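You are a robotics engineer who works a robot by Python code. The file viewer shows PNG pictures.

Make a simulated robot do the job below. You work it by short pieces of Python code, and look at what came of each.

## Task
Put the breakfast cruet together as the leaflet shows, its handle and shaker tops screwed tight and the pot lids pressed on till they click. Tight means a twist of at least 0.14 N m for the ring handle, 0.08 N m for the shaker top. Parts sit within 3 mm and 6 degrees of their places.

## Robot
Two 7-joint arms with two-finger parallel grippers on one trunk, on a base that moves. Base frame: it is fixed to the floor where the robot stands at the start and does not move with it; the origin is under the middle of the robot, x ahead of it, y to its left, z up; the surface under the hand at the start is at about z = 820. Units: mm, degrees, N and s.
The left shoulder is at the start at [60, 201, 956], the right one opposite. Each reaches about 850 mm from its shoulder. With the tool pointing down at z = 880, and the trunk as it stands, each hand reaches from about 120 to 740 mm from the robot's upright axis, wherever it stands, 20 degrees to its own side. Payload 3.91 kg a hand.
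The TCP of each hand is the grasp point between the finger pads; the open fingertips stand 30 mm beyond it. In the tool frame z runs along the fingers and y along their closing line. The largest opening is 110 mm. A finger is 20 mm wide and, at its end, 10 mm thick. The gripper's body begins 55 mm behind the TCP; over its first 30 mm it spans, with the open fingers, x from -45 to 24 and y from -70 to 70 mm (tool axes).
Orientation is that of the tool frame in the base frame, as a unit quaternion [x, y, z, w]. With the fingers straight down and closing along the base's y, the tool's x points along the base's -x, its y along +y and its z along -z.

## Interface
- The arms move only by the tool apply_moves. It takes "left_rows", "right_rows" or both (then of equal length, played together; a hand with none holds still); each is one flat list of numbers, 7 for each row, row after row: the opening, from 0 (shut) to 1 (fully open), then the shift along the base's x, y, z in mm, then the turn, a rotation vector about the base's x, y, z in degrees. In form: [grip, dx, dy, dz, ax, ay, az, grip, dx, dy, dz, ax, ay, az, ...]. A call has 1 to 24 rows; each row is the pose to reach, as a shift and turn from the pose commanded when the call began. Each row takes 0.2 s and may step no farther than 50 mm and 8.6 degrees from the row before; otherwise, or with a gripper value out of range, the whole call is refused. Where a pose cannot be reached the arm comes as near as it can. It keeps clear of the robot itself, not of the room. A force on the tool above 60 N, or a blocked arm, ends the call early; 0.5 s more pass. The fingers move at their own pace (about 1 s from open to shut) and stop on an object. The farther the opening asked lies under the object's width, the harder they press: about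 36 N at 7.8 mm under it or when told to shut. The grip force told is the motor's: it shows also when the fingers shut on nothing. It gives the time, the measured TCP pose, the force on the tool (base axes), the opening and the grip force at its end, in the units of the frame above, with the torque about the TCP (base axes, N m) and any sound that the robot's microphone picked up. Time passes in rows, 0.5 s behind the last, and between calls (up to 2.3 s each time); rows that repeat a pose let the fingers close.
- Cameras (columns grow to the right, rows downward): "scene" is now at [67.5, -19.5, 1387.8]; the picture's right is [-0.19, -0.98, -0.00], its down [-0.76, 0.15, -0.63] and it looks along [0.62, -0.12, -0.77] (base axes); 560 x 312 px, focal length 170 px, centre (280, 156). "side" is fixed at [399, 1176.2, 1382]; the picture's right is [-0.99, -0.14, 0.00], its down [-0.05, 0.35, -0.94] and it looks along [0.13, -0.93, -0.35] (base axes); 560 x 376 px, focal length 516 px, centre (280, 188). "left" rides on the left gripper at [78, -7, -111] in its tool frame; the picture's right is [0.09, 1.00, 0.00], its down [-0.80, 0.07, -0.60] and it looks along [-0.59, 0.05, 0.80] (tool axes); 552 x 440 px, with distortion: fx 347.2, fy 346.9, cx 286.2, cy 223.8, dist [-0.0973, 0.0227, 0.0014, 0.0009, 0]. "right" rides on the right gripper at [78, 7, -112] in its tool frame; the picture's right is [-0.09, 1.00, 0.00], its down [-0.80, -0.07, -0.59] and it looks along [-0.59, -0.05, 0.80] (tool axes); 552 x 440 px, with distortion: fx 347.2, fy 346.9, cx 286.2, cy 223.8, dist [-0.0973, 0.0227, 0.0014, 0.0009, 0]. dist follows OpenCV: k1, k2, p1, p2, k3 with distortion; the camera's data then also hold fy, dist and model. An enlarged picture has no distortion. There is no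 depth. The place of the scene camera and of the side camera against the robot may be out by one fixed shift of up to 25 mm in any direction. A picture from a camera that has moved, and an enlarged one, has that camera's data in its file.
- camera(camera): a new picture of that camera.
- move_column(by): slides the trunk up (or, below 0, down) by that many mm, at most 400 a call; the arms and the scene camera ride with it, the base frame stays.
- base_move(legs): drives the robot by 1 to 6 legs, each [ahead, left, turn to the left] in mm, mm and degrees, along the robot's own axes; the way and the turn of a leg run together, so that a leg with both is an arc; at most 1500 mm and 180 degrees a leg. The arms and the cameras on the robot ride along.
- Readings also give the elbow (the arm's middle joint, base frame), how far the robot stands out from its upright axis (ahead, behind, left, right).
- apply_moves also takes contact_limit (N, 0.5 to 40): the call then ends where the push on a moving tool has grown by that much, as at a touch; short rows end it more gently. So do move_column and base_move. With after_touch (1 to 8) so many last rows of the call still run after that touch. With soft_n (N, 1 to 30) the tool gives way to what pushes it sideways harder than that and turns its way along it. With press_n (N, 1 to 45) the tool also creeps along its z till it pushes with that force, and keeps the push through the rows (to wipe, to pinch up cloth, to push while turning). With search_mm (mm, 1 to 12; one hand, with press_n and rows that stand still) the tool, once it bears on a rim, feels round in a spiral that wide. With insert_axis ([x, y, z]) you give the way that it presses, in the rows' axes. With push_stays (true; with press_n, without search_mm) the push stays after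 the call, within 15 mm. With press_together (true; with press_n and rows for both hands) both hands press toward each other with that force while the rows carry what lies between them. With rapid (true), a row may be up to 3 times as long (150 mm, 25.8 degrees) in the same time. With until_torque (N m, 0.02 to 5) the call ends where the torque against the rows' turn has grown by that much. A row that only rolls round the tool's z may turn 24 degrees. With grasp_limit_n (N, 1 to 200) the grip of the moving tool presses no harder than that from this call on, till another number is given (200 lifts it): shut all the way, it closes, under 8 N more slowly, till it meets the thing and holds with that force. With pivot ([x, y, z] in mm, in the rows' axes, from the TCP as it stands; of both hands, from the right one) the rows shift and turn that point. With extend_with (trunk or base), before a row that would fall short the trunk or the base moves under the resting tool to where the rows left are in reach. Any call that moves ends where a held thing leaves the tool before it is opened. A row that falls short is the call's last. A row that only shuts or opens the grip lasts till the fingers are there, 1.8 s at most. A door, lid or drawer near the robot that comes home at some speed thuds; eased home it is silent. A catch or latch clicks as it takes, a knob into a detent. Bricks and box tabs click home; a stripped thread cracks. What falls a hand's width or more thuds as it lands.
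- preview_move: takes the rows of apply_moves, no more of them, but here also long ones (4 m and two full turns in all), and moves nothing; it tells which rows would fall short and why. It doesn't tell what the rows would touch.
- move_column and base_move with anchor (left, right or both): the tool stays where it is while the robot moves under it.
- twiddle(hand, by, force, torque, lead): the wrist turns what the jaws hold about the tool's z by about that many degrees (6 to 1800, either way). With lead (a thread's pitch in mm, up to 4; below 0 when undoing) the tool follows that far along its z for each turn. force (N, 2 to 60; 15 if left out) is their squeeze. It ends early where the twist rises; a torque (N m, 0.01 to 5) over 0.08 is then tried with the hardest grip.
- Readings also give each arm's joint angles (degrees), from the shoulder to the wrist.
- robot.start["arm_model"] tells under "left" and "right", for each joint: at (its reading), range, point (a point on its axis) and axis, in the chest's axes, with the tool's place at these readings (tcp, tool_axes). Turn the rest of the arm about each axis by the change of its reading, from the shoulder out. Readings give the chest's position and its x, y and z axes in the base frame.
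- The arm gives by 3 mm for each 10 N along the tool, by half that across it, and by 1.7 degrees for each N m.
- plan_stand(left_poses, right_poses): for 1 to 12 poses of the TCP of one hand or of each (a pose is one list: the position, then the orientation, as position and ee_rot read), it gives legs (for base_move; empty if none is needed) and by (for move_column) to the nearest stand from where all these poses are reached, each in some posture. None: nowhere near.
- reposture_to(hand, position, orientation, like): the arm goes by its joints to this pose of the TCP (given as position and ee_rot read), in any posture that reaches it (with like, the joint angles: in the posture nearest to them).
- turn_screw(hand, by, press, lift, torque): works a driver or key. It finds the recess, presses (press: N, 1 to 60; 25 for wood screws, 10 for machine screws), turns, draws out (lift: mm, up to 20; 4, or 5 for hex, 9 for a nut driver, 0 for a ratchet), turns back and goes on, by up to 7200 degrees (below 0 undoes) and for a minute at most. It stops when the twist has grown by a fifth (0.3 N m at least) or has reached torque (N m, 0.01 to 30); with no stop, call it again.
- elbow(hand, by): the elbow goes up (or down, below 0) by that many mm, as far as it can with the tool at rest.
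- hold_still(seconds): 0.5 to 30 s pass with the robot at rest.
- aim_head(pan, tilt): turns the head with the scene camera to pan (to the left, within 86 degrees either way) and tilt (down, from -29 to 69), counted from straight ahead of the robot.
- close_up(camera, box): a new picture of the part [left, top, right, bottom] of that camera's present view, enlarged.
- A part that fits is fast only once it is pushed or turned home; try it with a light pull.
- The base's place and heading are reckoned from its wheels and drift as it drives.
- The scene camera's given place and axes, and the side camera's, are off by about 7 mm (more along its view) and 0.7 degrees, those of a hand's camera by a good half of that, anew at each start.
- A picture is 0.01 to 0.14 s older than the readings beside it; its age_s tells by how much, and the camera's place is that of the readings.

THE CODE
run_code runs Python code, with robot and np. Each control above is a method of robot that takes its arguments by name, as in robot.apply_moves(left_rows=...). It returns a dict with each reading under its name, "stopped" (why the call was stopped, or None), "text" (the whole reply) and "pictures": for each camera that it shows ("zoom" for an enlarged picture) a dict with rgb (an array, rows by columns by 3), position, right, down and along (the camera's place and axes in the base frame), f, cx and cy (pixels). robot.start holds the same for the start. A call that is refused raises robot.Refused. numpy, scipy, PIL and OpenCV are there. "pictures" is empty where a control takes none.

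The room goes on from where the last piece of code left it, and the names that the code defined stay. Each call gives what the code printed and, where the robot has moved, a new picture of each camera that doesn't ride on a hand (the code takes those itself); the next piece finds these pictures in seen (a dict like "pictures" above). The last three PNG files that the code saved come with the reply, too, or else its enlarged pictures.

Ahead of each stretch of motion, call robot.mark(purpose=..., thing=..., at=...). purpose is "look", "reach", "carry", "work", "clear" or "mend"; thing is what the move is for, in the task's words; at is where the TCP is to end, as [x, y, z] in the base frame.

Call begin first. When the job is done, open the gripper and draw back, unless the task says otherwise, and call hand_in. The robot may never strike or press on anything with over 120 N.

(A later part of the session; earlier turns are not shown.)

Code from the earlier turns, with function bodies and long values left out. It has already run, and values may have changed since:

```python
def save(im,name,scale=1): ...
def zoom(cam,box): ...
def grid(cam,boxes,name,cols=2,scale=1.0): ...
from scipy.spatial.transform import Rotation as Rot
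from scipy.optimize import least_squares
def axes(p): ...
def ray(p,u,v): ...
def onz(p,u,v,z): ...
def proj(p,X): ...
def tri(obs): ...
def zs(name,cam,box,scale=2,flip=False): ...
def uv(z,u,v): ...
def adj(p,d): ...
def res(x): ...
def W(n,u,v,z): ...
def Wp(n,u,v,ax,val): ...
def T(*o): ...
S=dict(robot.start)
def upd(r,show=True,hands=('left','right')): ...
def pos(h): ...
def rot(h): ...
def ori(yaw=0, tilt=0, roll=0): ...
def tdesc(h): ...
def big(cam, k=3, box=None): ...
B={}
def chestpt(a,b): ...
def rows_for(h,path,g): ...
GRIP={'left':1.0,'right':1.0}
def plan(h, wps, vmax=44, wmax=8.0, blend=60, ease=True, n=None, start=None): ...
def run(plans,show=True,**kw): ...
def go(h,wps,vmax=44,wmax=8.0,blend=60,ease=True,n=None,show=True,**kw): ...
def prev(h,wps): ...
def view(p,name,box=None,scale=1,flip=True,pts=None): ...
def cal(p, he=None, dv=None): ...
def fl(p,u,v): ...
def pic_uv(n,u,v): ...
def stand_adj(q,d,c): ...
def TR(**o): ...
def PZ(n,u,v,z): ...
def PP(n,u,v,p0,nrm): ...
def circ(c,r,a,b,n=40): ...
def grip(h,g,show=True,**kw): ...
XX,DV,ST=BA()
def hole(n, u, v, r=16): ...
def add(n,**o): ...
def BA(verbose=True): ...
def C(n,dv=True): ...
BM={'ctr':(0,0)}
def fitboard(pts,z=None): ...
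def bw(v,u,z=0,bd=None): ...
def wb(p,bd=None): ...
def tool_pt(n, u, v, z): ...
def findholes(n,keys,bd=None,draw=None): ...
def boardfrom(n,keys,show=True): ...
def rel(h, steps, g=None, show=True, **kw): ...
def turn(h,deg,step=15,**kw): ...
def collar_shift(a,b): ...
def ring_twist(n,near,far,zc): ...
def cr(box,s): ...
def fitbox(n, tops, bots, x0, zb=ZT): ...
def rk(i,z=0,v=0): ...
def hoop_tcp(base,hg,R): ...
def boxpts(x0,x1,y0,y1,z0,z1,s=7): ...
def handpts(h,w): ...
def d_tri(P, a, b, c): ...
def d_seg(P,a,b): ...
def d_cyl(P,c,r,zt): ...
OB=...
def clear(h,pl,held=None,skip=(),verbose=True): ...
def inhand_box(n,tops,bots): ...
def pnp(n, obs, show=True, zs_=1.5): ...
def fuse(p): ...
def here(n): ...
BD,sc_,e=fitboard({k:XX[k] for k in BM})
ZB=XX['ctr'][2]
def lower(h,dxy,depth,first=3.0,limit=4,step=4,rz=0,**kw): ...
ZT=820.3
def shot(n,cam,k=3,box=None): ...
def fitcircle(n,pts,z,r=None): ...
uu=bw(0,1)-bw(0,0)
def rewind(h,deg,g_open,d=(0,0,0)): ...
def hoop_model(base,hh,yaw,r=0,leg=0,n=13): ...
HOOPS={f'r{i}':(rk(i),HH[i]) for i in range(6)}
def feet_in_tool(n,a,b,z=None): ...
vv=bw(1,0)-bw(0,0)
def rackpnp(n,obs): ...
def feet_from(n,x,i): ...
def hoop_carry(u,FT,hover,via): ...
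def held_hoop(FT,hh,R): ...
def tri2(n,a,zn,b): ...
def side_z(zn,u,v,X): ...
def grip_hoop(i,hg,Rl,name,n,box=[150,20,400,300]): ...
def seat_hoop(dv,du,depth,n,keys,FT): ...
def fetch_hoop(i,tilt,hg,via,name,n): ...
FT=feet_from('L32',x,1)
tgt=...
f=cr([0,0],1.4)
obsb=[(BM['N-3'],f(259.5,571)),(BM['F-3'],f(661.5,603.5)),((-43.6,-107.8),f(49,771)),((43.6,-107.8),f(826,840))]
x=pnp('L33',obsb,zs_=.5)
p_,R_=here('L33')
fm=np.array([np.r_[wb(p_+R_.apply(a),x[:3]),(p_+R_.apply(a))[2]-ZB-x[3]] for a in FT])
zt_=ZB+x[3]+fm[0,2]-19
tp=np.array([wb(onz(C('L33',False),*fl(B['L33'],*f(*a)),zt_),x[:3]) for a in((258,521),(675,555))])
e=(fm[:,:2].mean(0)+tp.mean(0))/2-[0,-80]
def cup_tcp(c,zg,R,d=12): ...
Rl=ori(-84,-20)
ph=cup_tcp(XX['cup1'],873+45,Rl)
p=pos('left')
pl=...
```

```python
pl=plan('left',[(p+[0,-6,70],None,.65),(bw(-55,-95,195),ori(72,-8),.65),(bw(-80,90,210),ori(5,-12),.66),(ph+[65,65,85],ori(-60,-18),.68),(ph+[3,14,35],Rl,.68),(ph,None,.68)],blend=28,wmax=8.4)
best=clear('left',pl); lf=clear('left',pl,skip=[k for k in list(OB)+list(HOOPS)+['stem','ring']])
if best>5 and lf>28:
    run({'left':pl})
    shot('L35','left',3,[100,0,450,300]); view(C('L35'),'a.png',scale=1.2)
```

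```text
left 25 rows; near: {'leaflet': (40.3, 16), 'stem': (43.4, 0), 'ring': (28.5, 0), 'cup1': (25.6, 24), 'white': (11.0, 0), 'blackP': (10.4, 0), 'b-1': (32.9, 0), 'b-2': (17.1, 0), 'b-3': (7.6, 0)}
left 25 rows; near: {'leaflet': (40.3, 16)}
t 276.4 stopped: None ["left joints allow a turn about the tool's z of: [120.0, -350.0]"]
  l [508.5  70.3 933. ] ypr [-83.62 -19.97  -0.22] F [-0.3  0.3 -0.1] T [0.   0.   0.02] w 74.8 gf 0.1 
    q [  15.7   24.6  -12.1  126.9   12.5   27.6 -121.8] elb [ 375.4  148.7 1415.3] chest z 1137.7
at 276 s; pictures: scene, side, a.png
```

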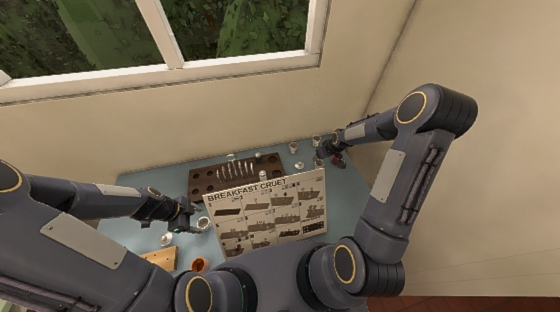

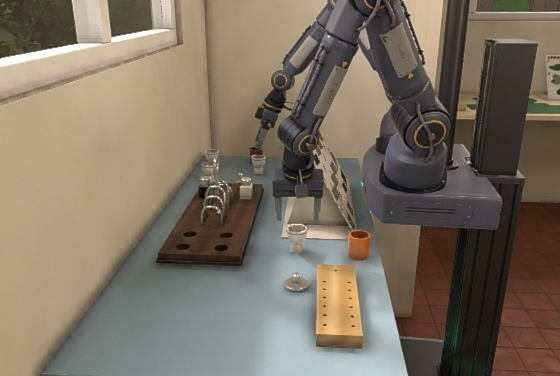

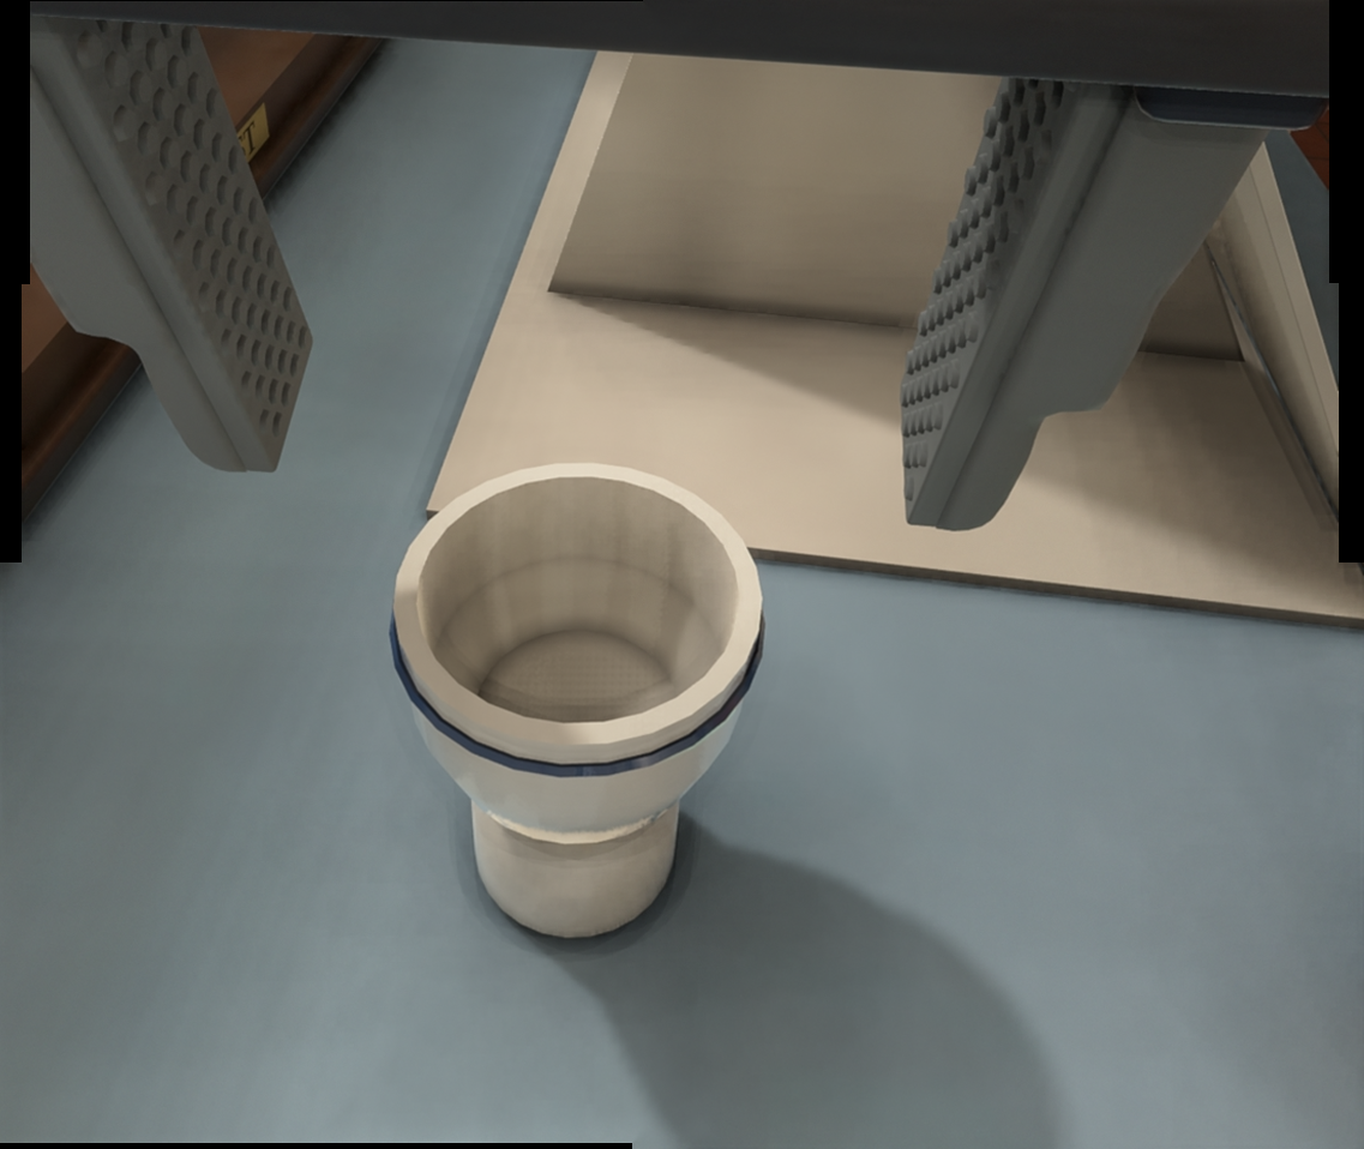

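```python
def fitcirc3(n,sets,x0,zprior=.7):
    # coaxial upright circles: sets=[(r,h,[pixels])]; unknown x,y and base z
    q=C(n,False); p=B[n]
    def res(x):
        r=[(x[2]-x0[2])/zprior*.15]
        for rad,h,pts in sets:
            for a in pts: r.append(np.linalg.norm(onz(q,*fl(p,*a),x[2]+h)[:2]-x[:2])-rad)
        return r
    s=least_squares(res,x0); return s.x,np.round(s.fun[1:],2)
f=cr([0,0],1.2)
rim=[f(*a) for a in[(578,463),(394,600),(763,600),(585,745),(450,503),(715,510),(440,700),(725,695)]]
foot=[f(*a) for a in[(573,938),(476,860),(675,850),(505,913),(645,910)]]
print(fitcircle('L35',rim,879.8),fitcircle('L35',foot,ZT+1.5))
c,e=fitcirc3('L35',[(24.6,59.5,rim)],[509,64,ZT]); print(c,e)
```

```text
(array([509.91,  63.83,  24.52]), np.float64(0.35479590051305365)) (array([510.06,  63.78,  15.94]), np.float64(0.03552779051795518))
[509.98  63.51 819.94] [ 0.03 -0.05 -0.07 -0.27  0.08 -0.19  0.02  0.34]
at 276 s; pictures: none, as the robot has not moved
```

```python
pg=cup_tcp([510,63.8],873,Rl)
robot.mark(purpose='reach',thing='egg cup',at=list(pg))
go('left',[(pg,Rl,.62)],vmax=14)
grip('left',0,grasp_limit_n=20)
shot('L36','left',3,[150,0,400,300]); view(C('L36'),'b.png',scale=1.2)
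p_,R_=here('L36'); CT=R_.inv().apply(np.array([510,63.8,ZT])-p_); print(CT)
EH={'N1':(-45.1,135),'N2':(-45.1,203),'F1':(45.1,135),'F2':(45.1,203)}
for k in EH: print(k,wb(XX['e'+k]))
def held_cyl(CT,R,prof): return np.vstack([CT+R.inv().apply(circ([0,0,z],r,[1,0,0],[0,1,0],14)) for z,r in prof])
CUPP=[(0,16),(20,16),(35,21),(59,25)]
del OB['cup1']
Rp=Rot.from_euler('z',4,degrees=True)*R_; tgt=bw(*EH['F2'],7)-Rp.apply(CT); p=pos('left')
pl=plan('left',[(p+[8,12,62],None,0),(tgt+[-45,0,38],Rp,0),(tgt,None,0)],blend=30)
if clear('left',pl,held_cyl(CT,R_,CUPP))>6:
    robot.mark(purpose='carry',thing='egg cup',at=list(tgt))
    run({'left':pl})
    shot('L37','left',3,[100,0,450,300]); view(C('L37'),'a.png',scale=1.2)
    zs('s9','side',[160,215,220,262],2)
```

```text
t 277.7 stopped: None ["left joints allow a turn about the tool's z of: [120.0, -350.0]"]
  l [508.3  69.1 891. ] ypr [-83.81 -20.05  -0.11] F [-0.9  0.1  0.6] T [-0.03 -0.01 -0.01] w 68.6 gf 0.0 
    q [  21.9   32.6   -8.   125.8   15.    20.5 -126.7] elb [ 410.2  168.1 1379.7] chest z 1137.7
t 279.4 stopped: None ["left joints allow a turn about the tool's z of: [120.0, -350.0]"]
  l [508.5  69.3 891.5] ypr [-83.89 -20.23  -0.1 ] F [-0.6  0.9  3.3] T [0.01 0.06 0.03] w 46.4 gf 17.7 
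    q [  22.2   32.6   -7.7  125.8   14.9   20.6 -126.7] elb [ 405.6  171.5 1380.4] chest z 1137.8
[18.47  0.97 69.3 ]
N1 [-44.97 134.66]
N2 [-45.03 202.76]
F1 [ 44.98 134.69]
F2 [ 45.09 202.64]
left 9 rows; near: {}
t 281.7 stopped: None ["left joints allow a turn about the tool's z of: [90.0, -300.0]"]
  l [768.1 137.7 924.8] ypr [-79.89 -19.88   0.12] F [ 1.   0.4 -1.8] T [0.02 0.02 0.02] w 46.4 gf 17.5 
    q [  14.2   54.7  -12.6   63.9   13.1   59.1 -108.3] elb [ 506.4  134.8 1301.1] chest z 1137.0
at 282 s; pictures: scene, side, b.png, a.png, s9.png
```

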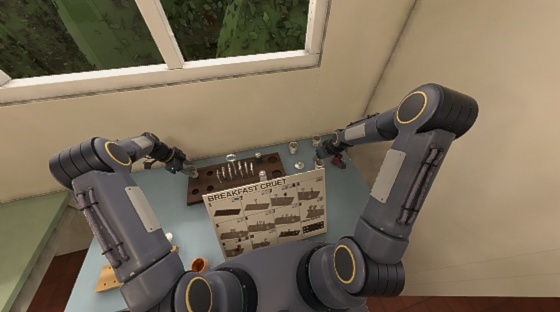

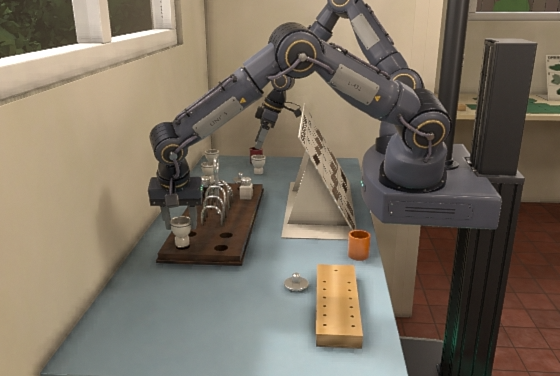

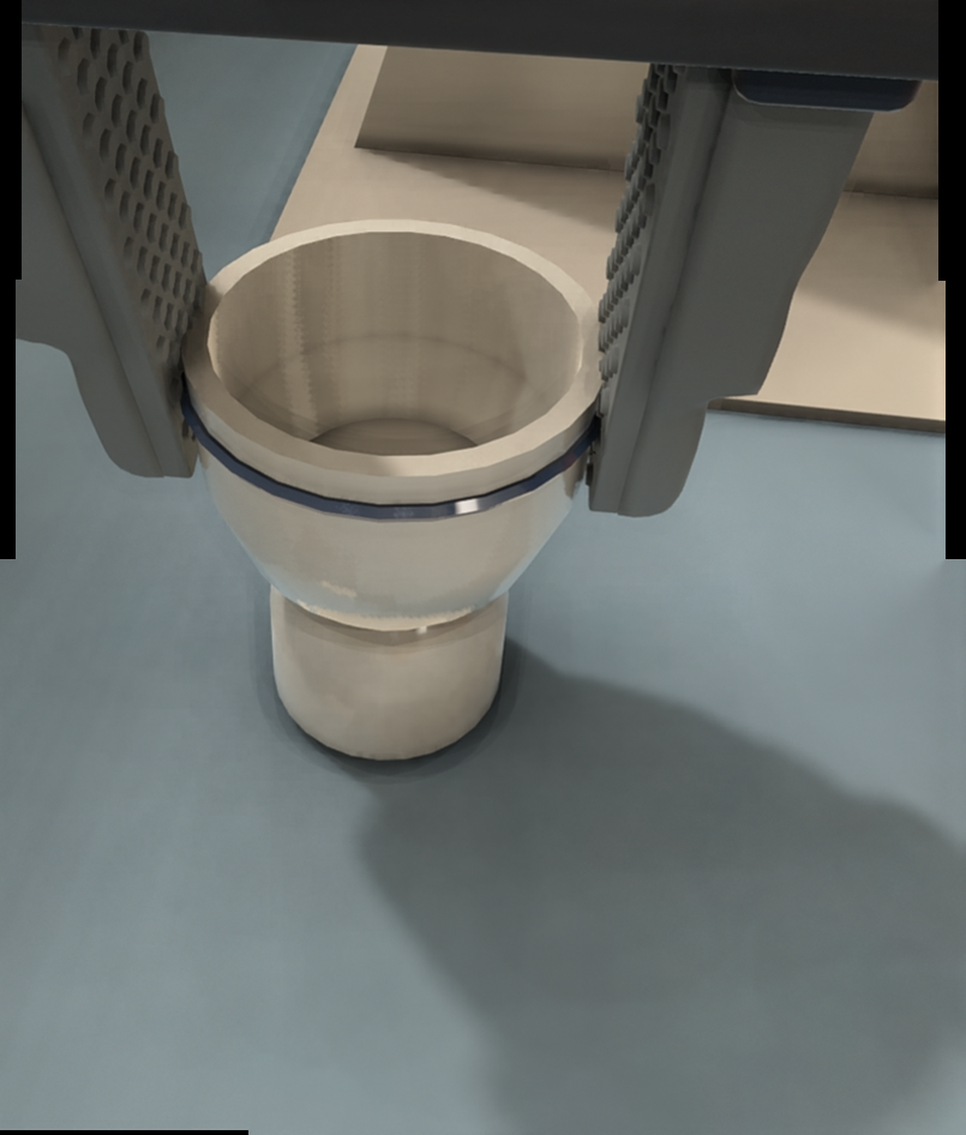

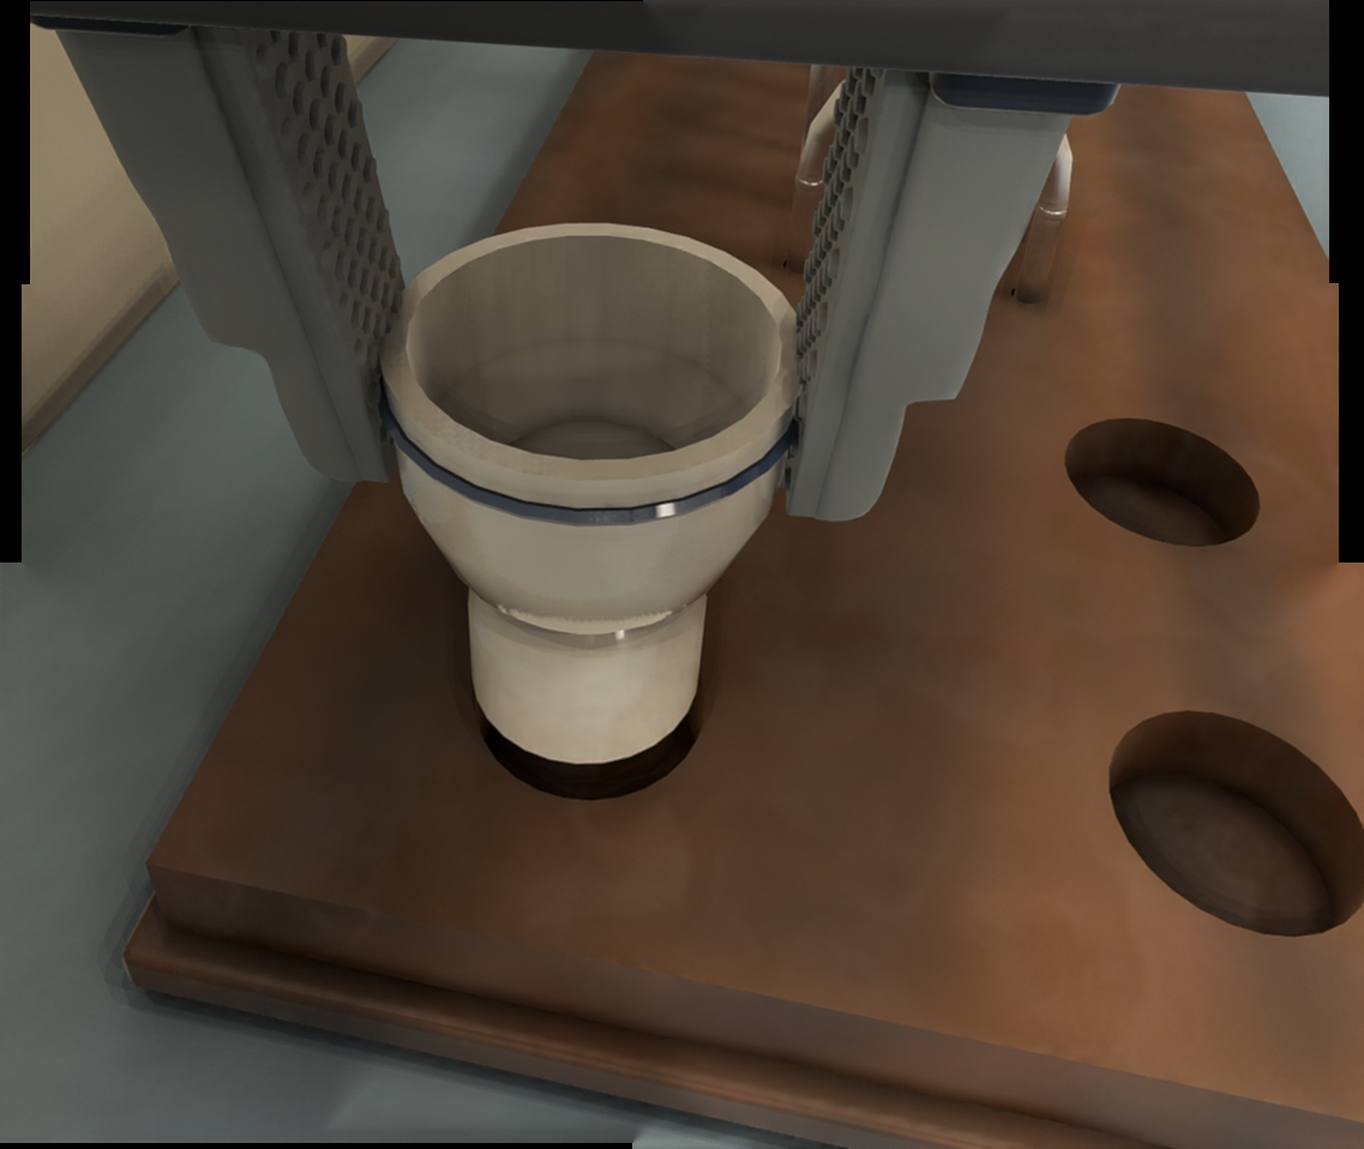

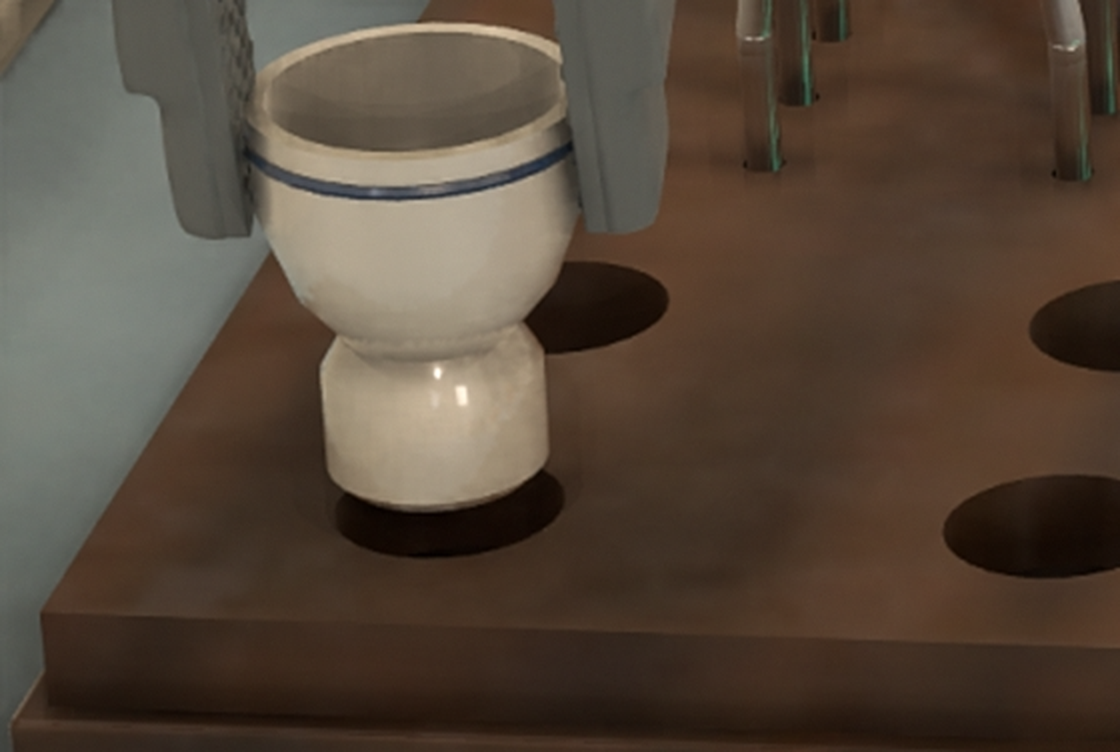

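```python
EH={'N1':(-45,134.7),'N2':(-45,202.7),'F1':(45,134.7),'F2':(45,202.7)}
def pnp2(n,pts,circs,zs_=.6):
    q=C(n,False); p=B[n]
    def res(x):
        r=[x[3]/zs_*.12,(x[2]-BD[2])/.15*.12]
        for a,b in pts: r+=list(wb(onz(q,*fl(p,*b),ZB+x[3]),x[:3])-a)
        for c,rad,P in circs: r+=[np.linalg.norm(wb(onz(q,*fl(p,*b),ZB+x[3]),x[:3])-c)-rad for b in P]
        return r
    s=least_squares(res,np.r_[BD,0]); print(n,'board',s.x,'res',np.abs(s.fun[2:]).max().round(2)); return s.x
def foot_offset(n,x,CT,foot,rad,target,ch=1.5):
    p_,R_=here(n); m=p_+R_.apply(CT); c,e=fitcircle(n,foot,m[2]+ch,rad); c2,_=fitcircle(n,foot,m[2]+ch)
    off=wb(c,x[:3])-target; print('model',wb(m,x[:3])-target,'seen',off,'free r',c2[2].round(2),'res %.2f'%e,'height %.1f'%(m[2]-ZB-x[3])); return off,m[2]-ZB-x[3]
f=cr([0,0],1.2); F=lambda *a:[f(*b) for b in a]
x=pnp2('L37',[(wb(XX['cFL']),f(148,865))],[(EH['F2'],16.5,F((590,799),(484,742),(697,738),(525,785),(655,783))),(EH['N1'],16.5,F((1065,463),(1260,503),(1130,418),(1195,546))),(EH['N2'],16.5,F((1109,785),(1190,710),(1290,936)))])
off,hg=foot_offset('L37',x,CT,F((586,763),(474,690),(697,690),(510,738),(665,733)),15.95,EH['F2'])
print('side',(Wp('s9',438,462,1,131+off[1])-W('s9',451,508,ZB)))
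```

```text
L37 board [739.66 -75.09   4.02   0.12] res 0.39
model [0.67 2.31] seen [0.57 0.54] free r 16.18 res 0.23 height 6.7
side [1.25 0.54 7.64]
at 282 s; pictures: none, as the robot has not moved
```

```python
print(tdesc('left'),tdesc('right'),GRIP)
```

```text
[-79.87 -19.82   0.11] [ 10.12 -22.01   0.25] {'left': np.float64(0.0), 'right': np.float64(0.68)}
at 282 s; pictures: none, as the robot has not moved
```

```python
robot.mark(purpose='carry',thing='egg cup',at=[768,137,903])
d=-0.9*vv-0.5*uu
print(d, pos('left'))
r=lower('left',d[:2],25,limit=4.5)
p_=pos('left'); m=p_+rot('left').apply(CT); print('foot',m,wb(m)-EH['F2'],m[2]-ZB)
```

```text
[-0.86 -0.56 -0.  ] [768.68 138.45 925.14]
t 284.1 stopped: stopped in row 8 (left hand): the force on the tool changed by as much as was asked; the commanded pose now lies on the row's line, as far along as the tool got ["left joints allow a turn about the tool's z of: [90.0, -300.0]", "stopped in row 8 (left hand): the force on the tool changed by as much as was asked; the commanded pose now lies on the row's line, as far along as the tool got"]
  l [768.  135.7 902.9] ypr [-79.92 -19.9    0.29] F [ 0.2  0.3 -0.3] T [-0.02 -0.03  0.01] w 46.4 gf 18.0 
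    q [  15.1   56.8  -12.1   64.    13.1   56.8 -108.9] elb [ 511.5  141.6 1284.8] chest z 1137.0
foot [770.39 129.8  831.45] [ 0.23 -0.31] -15.433935537874277
at 284 s; pictures: scene, side
```

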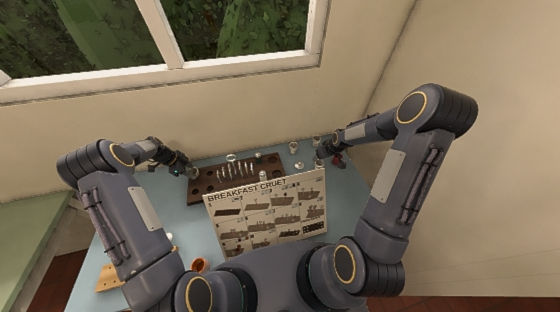

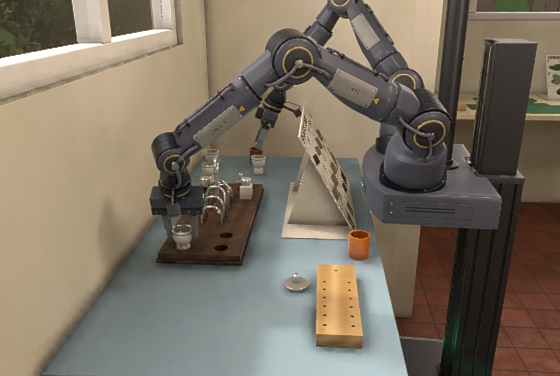

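```python
shot('c4b','right',3)
c4=np.array([705.5,-502])
view(C('c4b'),'a.png',None,0.6,pts=circ([*c4,879.8],24.55,[1,0,0],[0,1,0],16))
zs('s9','side',[270,190,410,320],2)
org=np.array([361.5,69.])
for yaw,tilt in((-86,-25),(-86,-30),(-100,-25),(-110,-25),(-120,-25),(-120,-30),(-70,-25),(-60,-25),(-90,-15)):
    R=ori(yaw,tilt); p=cup_tcp(org,862,R)
    t=prev('left',[(pos('left')+[0,0,80],None,.62),(p+[0,0,70],R,.7),(p,R,.7)])
    print(yaw,tilt,p.round(0),t[:330].replace('\n',' | '))
```

```text
-86 -25 [361.  77. 878.] every row is in reach
-86 -30 [361.  78. 878.] every row is in reach
-100 -25 [363.  76. 878.] every row is in reach
-110 -25 [364.  76. 878.] every row is in reach
-120 -25 [365.  76. 878.] every row is in reach
-120 -30 [366.  77. 878.] every row is in reach
-70 -25 [359.  76. 878.] every row is in reach
-60 -25 [358.  76. 878.] every row is in reach
-90 -15 [362.  74. 879.] every row is in reach
at 284 s; pictures: scene, side, a.png, s9.png
```

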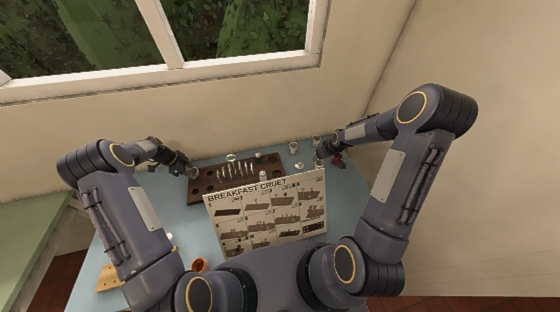

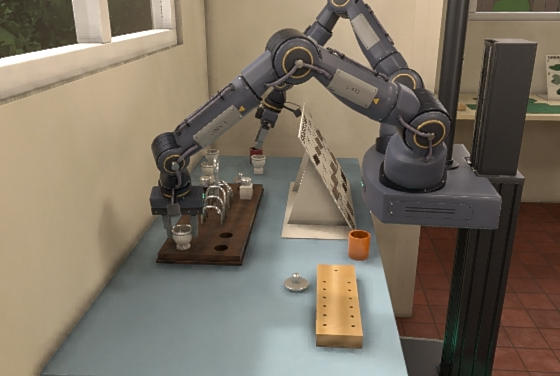

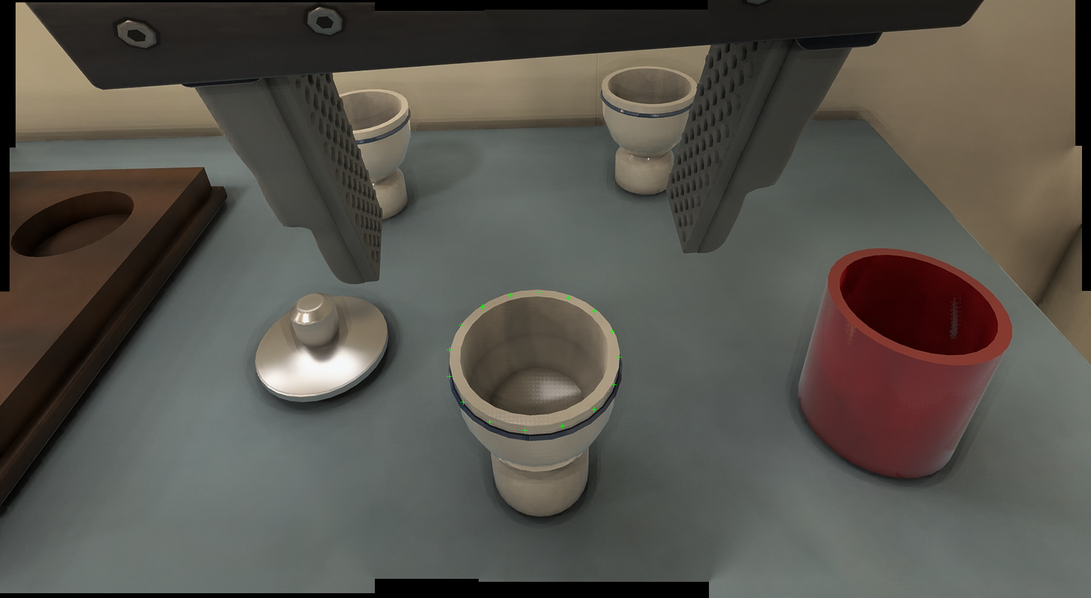

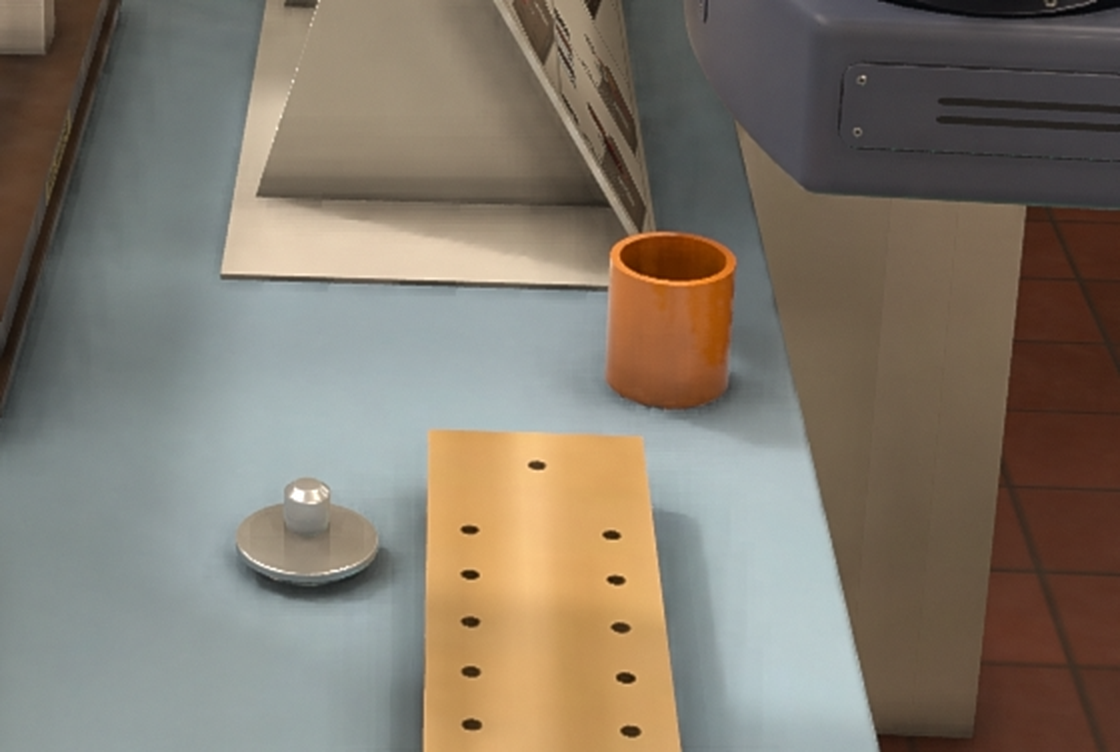

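```python
CT_L=CT.copy()
Rp=ori(10,-22); pp=cup_tcp(c4,873,Rp); CTr=Rp.inv().apply(np.array([*c4,ZT])-pp); print(pp,CTr)
for hole in('F1','N2','N1'):
  for yaw in(30,40,50,60):
    R=ori(yaw,-22); out=[]
    for dz in(-15,10,60,90):
        p=bw(*EH[hole],dz)-R.apply(CTr)
        t=prev('right',[(pos('right')+[0,0,90],None,None),(p,R,None)])
        out.append('ok' if t.startswith('every row') else t[:150].replace('\n','|'))
    print(hole,yaw,p.round(0),out)
```

```text
[ 698.86 -503.17  889.69] [19.74  0.   66.86]
F1 30 [ 769.   59. 1006.] ['ok', 'ok', 'ok', 'ok']
F1 40 [ 770.   58. 1006.] ['ok', 'ok', 'ok', 'ok']
F1 50 [ 770.   57. 1006.] ['ok', 'ok', 'ok', 'ok']
F1 60 [ 771.   56. 1006.] ['ok', 'ok', 'ok', 'ok']
N2 30 [ 675.  121. 1006.] ['ok', 'ok', 'ok', 'ok']
N2 40 [ 675.  120. 1006.] ['ok', 'ok', 'ok', 'ok']
N2 50 [ 676.  119. 1006.] ['ok', 'ok', 'ok', 'ok']
N2 60 [ 677.  118. 1006.] ['ok', 'ok', 'ok', 'ok']
N1 30 [ 679.   53. 1006.] ['ok', 'ok', 'ok', 'ok']
N1 40 [ 680.   52. 1006.] ['ok', 'ok', 'ok', 'ok']
N1 50 [ 681.   51. 1006.] ['ok', 'ok', 'ok', 'ok']
N1 60 [ 682.   50. 1006.] ['ok', 'ok', 'ok', 'ok']
at 284 s; pictures: scene, side
```

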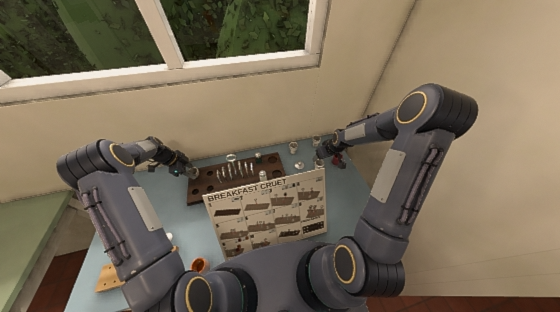

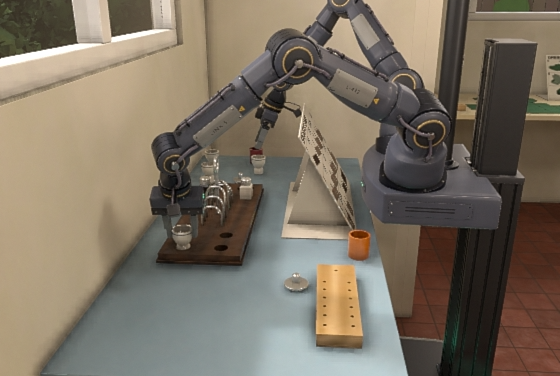

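```python
OB['cupF2']=(tuple(bw(*EH['F2'])[:2]),25,892)
for yaw,tilt in((-90,-25),(-100,-25),(-110,-25),(-120,-25)):
    R=ori(yaw,tilt); p=cup_tcp(org,865,R)
    wps=[(pos('left')+[0,0,65],None,.62),(np.array([560,175,985]),ori((yaw-80)/2,-23),.7),(p+[0,0,62],R,.7),(p,R,.7)]
    g0=GRIP['left']; GRIP['left']=.62
    pl=plan('left',wps); clear('left',pl,skip=('orange','cupF2')); GRIP['left']=g0
    P=p+R.apply(handpts('left',77))
    print(yaw,p.round(1),'chest corner dist',d_seg(P,np.array([312,55,880.]),np.array([312,55,1050.])).min().round(0), 'side',d_seg(P,np.array([270,55,880.]),np.array([270,55,1050.])).min().round(0))
print(S.keys())
```

```text
left 14 rows; near: {}
-90 [361.5  76.6 881.3] chest corner dist 4.0 side 22.0
left 14 rows; near: {}
-100 [362.8  76.5 881.3] chest corner dist 13.0 side 27.0
left 14 rows; near: {'leaflet': (43.0, 13)}
-110 [364.1  76.1 881.3] chest corner dist 20.0 side 36.0
left 14 rows; near: {'leaflet': (35.7, 13)}
-120 [365.3  75.6 881.3] chest corner dist 27.0 side 48.0
dict_keys(['stopped', 'text', 'time', 'left_position', 'left_ee_rot', 'left_contact_force', 'left_wrist_torque', 'left_width', 'left_finger_force', 'left_joint angles', 'left_elbow', 'right_position', 'right_ee_rot', 'right_contact_force', 'right_wrist_torque', 'right_width', 'right_finger_force', 'right_joint angles', 'right_elbow', 'trunk travel left (down, up)', 'robot x, y, heading', 'stands out', 'chest position', 'chest axes', 'head pan, tilt', 'pictures', 'arm_model', "left joints allow a turn about the tool's z of", 'left_mean force', 'right_mean force', 'stopped in row 7 (left hand)', 'stopped in row 9 (left hand)', "right joints allow a turn about the tool's z of", 'stopped in row 8 (right hand)', 'right_fusedat', 'stopped in row 6 (right hand)', 'stopped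 in row 9 (right hand)', 'stopped in row 3 (right hand)', 'stopped in row 19 (right hand)', 'left_fusedat', 'stopped in row 10 (left hand)', 'stopped in row 8 (left hand)'])
at 284 s; pictures: none, as the robot has not moved
```

```python
robot.mark(purpose='clear',thing='egg cup',at=[768,136,968])
p0=pos('left')
grip('left',.6,show=False)
Ro=ori(-120,-25); po=cup_tcp(org,865,Ro)
wps=[(p0+[0,2,70],None,.62),(np.array([560,185,985]),ori(-100,-23),.7),(po+[0,0,62],Ro,.7)]
pl=plan('left',wps,blend=45); clear('left',pl,skip=('orange',))
n1=3
run({'left':(pl[0][:n1],pl[1][:n1])},show=False) if False else None
robot.mark(purpose='reach',thing='orange pot',at=list(po+[0,0,62]))
r=run({'left':pl})
shot('c4c','right',3); shot('org1','left',3)
view(C('c4c'),'a.png',None,0.6,pts=circ([*c4,879.8],24.55,[1,0,0],[0,1,0],16))
view(C('org1'),'b.png',None,0.6,pts=circ([*org,876.3],25,[1,0,0],[0,1,0],16))
zs('s9','side',[140,170,280,280],2)
```

```text
left 13 rows; near: {'leaflet': (43.7, 12), 'cupF2': (7.8, 0)}
t 288.0 stopped: None ["left joints allow a turn about the tool's z of: [30.0, -50.0]"]
  l [365.4  74.8 943.5] ypr [-120.08  -24.89    0.18] F [-1.  -0.1  0.1] T [-0.02  0.    0.02] w 77.2 gf 0.1 
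    q [  29.5   15.5  -10.8  140.8   -5.9   34.6 -152.9] elb [ 316.6  160.6 1430.6] chest z 1137.3
at 288 s; pictures: scene, side, a.png, b.png, s9.png
```

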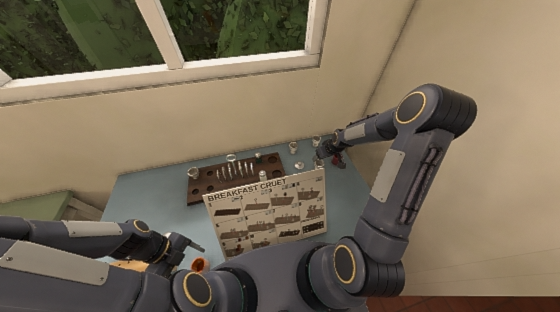

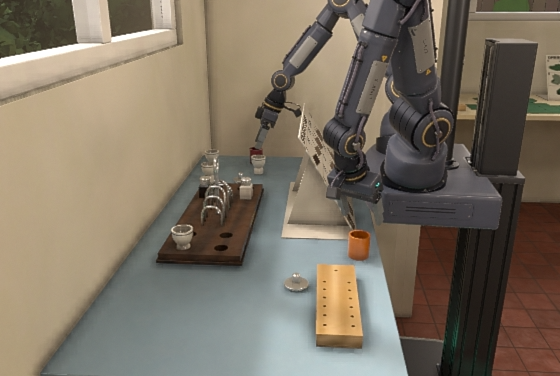

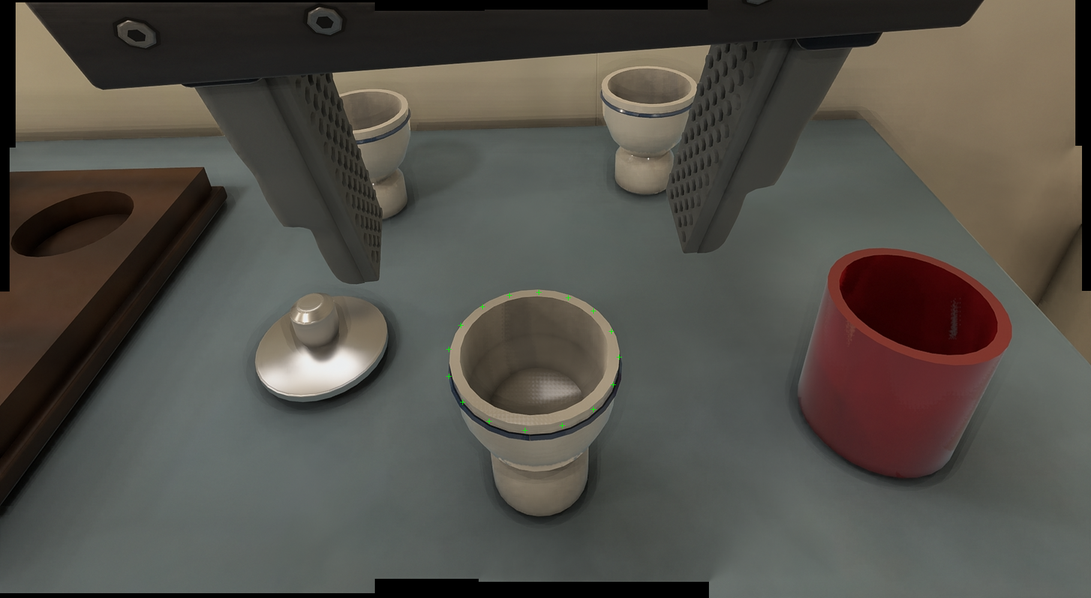

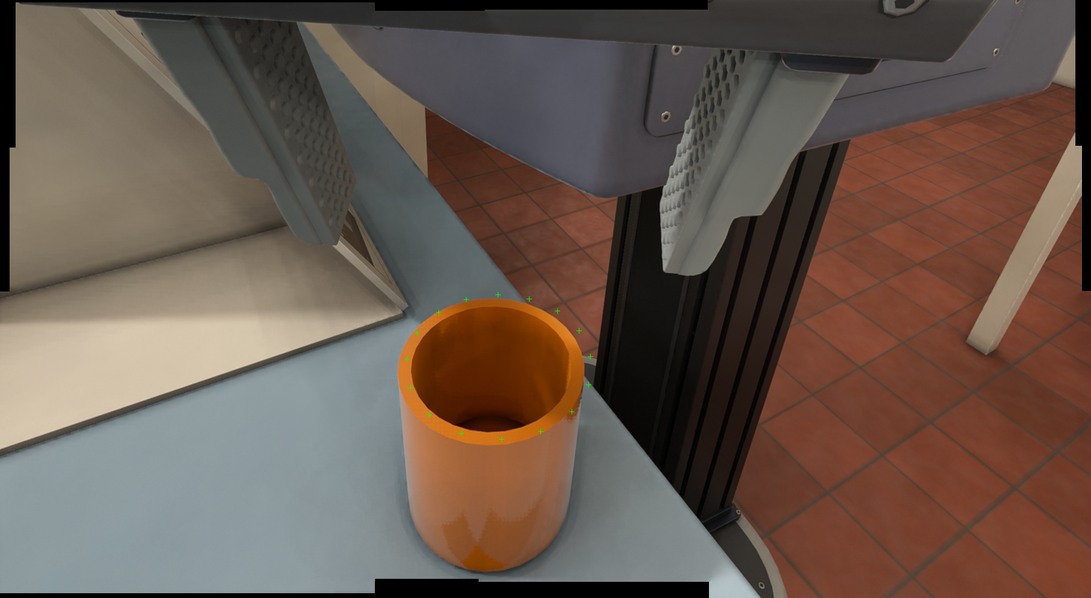

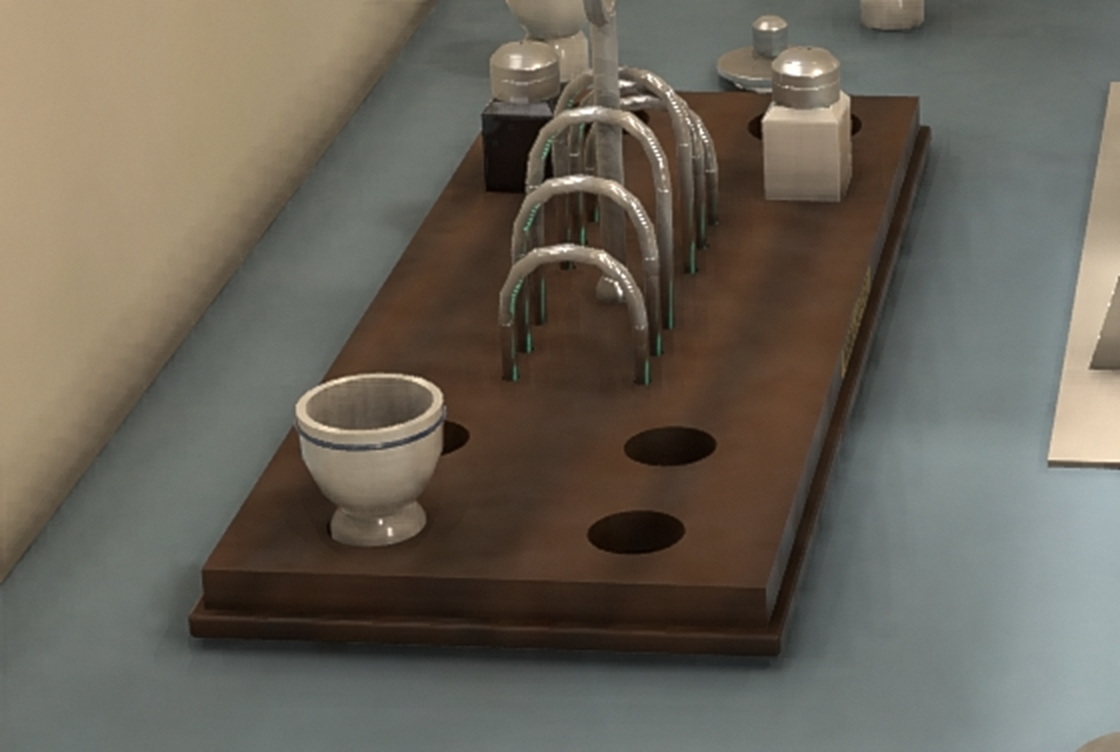

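```python
print({k:(wb(c).round(1),c[2].round(0),hh) for k,(c,hh) in HOOPS.items()})
def clear_at(h,p,R,w,held=None,skip=()):
    sv=(S[h+'_position'],S[h+'_ee_rot'],GRIP[h])
    S[h+'_position']=list(p+[0,0,40]); S[h+'_ee_rot']=list(R.as_quat()); GRIP[h]=w
    try: return clear(h,([(p+[0,0,20],R),(p,R)],[w,w]),held,skip)
    finally: S[h+'_position'],S[h+'_ee_rot'],GRIP[h]=sv
sh=np.array([240,-394,1136.])
for hole,others in(('F1',[]),('N2',['F1']),('N1',['F1','N2'])):
    for o in others: OB['cup'+o]=(tuple(bw(*EH[o])[:2]),25,892)
    for yaw in(10,20,30,40,50,60):
        R=ori(yaw,-22); p=bw(*EH[hole],-14)-R.apply(CTr); w=p-R.apply([0,0,205])
        print(hole,yaw,'reach %.0f'%np.linalg.norm(w-sh),end=' '); clear_at('right',p,R,.56)
for o in('F1','N2'): OB.pop('cup'+o)
```

```text
{'b+1': (array([-0., 28.]), np.float64(847.0), 88), 'b-1': (array([  0., -28.]), np.float64(847.0), 89), 'b-2': (array([  0., -54.]), np.float64(847.0), 73), 'b+2': (array([-0., 54.]), np.float64(847.0), 73), 'b+3': (array([ 0., 80.]), np.float64(847.0), 57), 'b-3': (array([ -0., -80.]), np.float64(847.0), 57)}
F1 10 reach 634 right 2 rows; near: {'ring': (36.4, 0), 'cupF2': (0.8, 1), 'b+1': (30.7, 1), 'b+2': (24.3, 1), 'b+3': (12.2, 1)}
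F1 20 reach 627 right 2 rows; near: {'stem': (44.8, 1), 'ring': (25.2, 1), 'cupF2': (-0.9, 1), 'b+1': (26.4, 1), 'b+2': (26.6, 1), 'b+3': (20.3, 1)}
F1 30 reach 623 right 2 rows; near: {'stem': (41.4, 1), 'ring': (19.9, 1), 'cupF2': (0.1, 1), 'b+1': (28.0, 1), 'b+2': (29.9, 1), 'b+3': (26.9, 1)}
F1 40 reach 621 right 2 rows; near: {'ring': (27.7, 1), 'cupF2': (4.4, 1), 'b+1': (35.8, 1), 'b+2': (34.6, 1), 'b+3': (32.4, 1)}
F1 50 reach 622 right 2 rows; near: {'ring': (34.9, 1), 'cupF2': (10.6, 1), 'b+1': (43.9, 1), 'b+2': (38.9, 1), 'b+3': (37.7, 1)}
F1 60 reach 626 right 2 rows; near: {'stem': (23.8, 1), 'ring': (14.3, 1), 'cupF2': (17.7, 1), 'b+1': (36.1, 1), 'b+2': (42.3, 1), 'b+3': (43.5, 1)}
N2 10 reach 619 right 2 rows; near: {}
N2 20 reach 610 right 2 rows; near: {}
N2 30 reach 603 right 2 rows; near: {'cupF2': (42.1, 1), 'cupF1': (42.4, 1)}
N2 40 reach 599 right 2 rows; near: {'cupF2': (35.0, 1), 'cupF1': (38.5, 1)}
N2 50 reach 598 right 2 rows; near: {'cupF2': (28.8, 1), 'cupF1': (37.3, 1)}
N2 60 reach 599 right 2 rows; near: {'cupF2': (24.1, 1), 'cupF1': (36.9, 1)}
N1 10 reach 569 right 2 rows; near: {'leaflet': (44.9, 1), 'cupN2': (0.8, 1), 'b+2': (29.4, 1), 'b+3': (11.8, 1)}
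N1 20 reach 560 right 2 rows; near: {'leaflet': (42.8, 1), 'cupN2': (-0.9, 1), 'b+2': (29.6, 1), 'b+3': (9.3, 1)}
N1 30 reach 555 right 2 rows; near: {'cupF1': (42.1, 1), 'cupN2': (0.1, 1), 'b+2': (27.7, 1), 'b+3': (7.8, 1)}
N1 40 reach 552 right 2 rows; near: {'cupF1': (35.0, 1), 'cupN2': (4.4, 1), 'b+1': (36.2, 1), 'b+2': (26.6, 1), 'b+3': (4.6, 1)}
N1 50 reach 551 right 2 rows; near: {'ring': (38.9, 0), 'cupF1': (28.8, 1), 'cupN2': (10.6, 1), 'b+1': (28.3, 1), 'b+2': (27.1, 1), 'b+3': (6.0, 1)}
N1 60 reach 554 right 2 rows; near: {'stem': (42.9, 1), 'ring': (27.9, 1), 'cupF1': (24.1, 1), 'cupN2': (17.7, 1), 'b+1': (26.3, 1), 'b+2': (26.8, 1), 'b+3': (9.2, 1)}
at 288 s; pictures: none, as the robot has not moved
```

```python
robot.mark(purpose='reach',thing='egg cup',at=list(pp))
r=go('right',[(pp,Rp,.62)],vmax=30,show=False)
r=grip('right',0,grasp_limit_n=20)
shot('g4','right',3)
p_,R_=here('g4'); CT=R_.inv().apply(np.array([*c4,ZT])-p_); print('CT',CT)
view(C('g4'),'a.png',None,0.6,pts=circ([*c4,879.8],24.55,[1,0,0],[0,1,0],16))
OB.pop('cup4')
Rq=ori(52,-22); tq=bw(*EH['F1'],0)-Rq.apply(CT)
held=held_cyl(CT,R_,CUPP)
wps=[(p_+[8,8,95],ori(12,-22),None),(bw(55,-135,178),ori(30,-22),None),(bw(68,20,185),ori(45,-22),None),(tq+[6,0,85],Rq,None),(tq+[0,0,40],Rq,None)]
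pl=plan('right',wps,blend=70); clear('right',pl,held); print(prev('right',wps)[:200])
```

```text
t 290.5 stopped: None ["right joints allow a turn about the tool's z of: [270.0, -200.0]"]
  r [ 697.5 -502.7  889.2] ypr [ 10.3  -22.12  -0.02] F [-0.2 -0.6  1.7] T [-0.01 -0.02  0.01] w 47.2 gf 17.8 
    q [ 13.7  43.3  -7.6 103.2 -15.1   8.2 -17.6] elb [ 462.3 -530.5 1349.6] chest z 1137.4
CT [18.85 -0.35 66.76]
right 17 rows; near: {'leaflet': (40.3, 3), 'ring': (29.5, 11), 'blackP': (44.1, 8), 'cupF2': (27.0, 16), 'b+3': (40.2, 16)}
every row is in reach
at 291 s; pictures: scene, side, a.png
```

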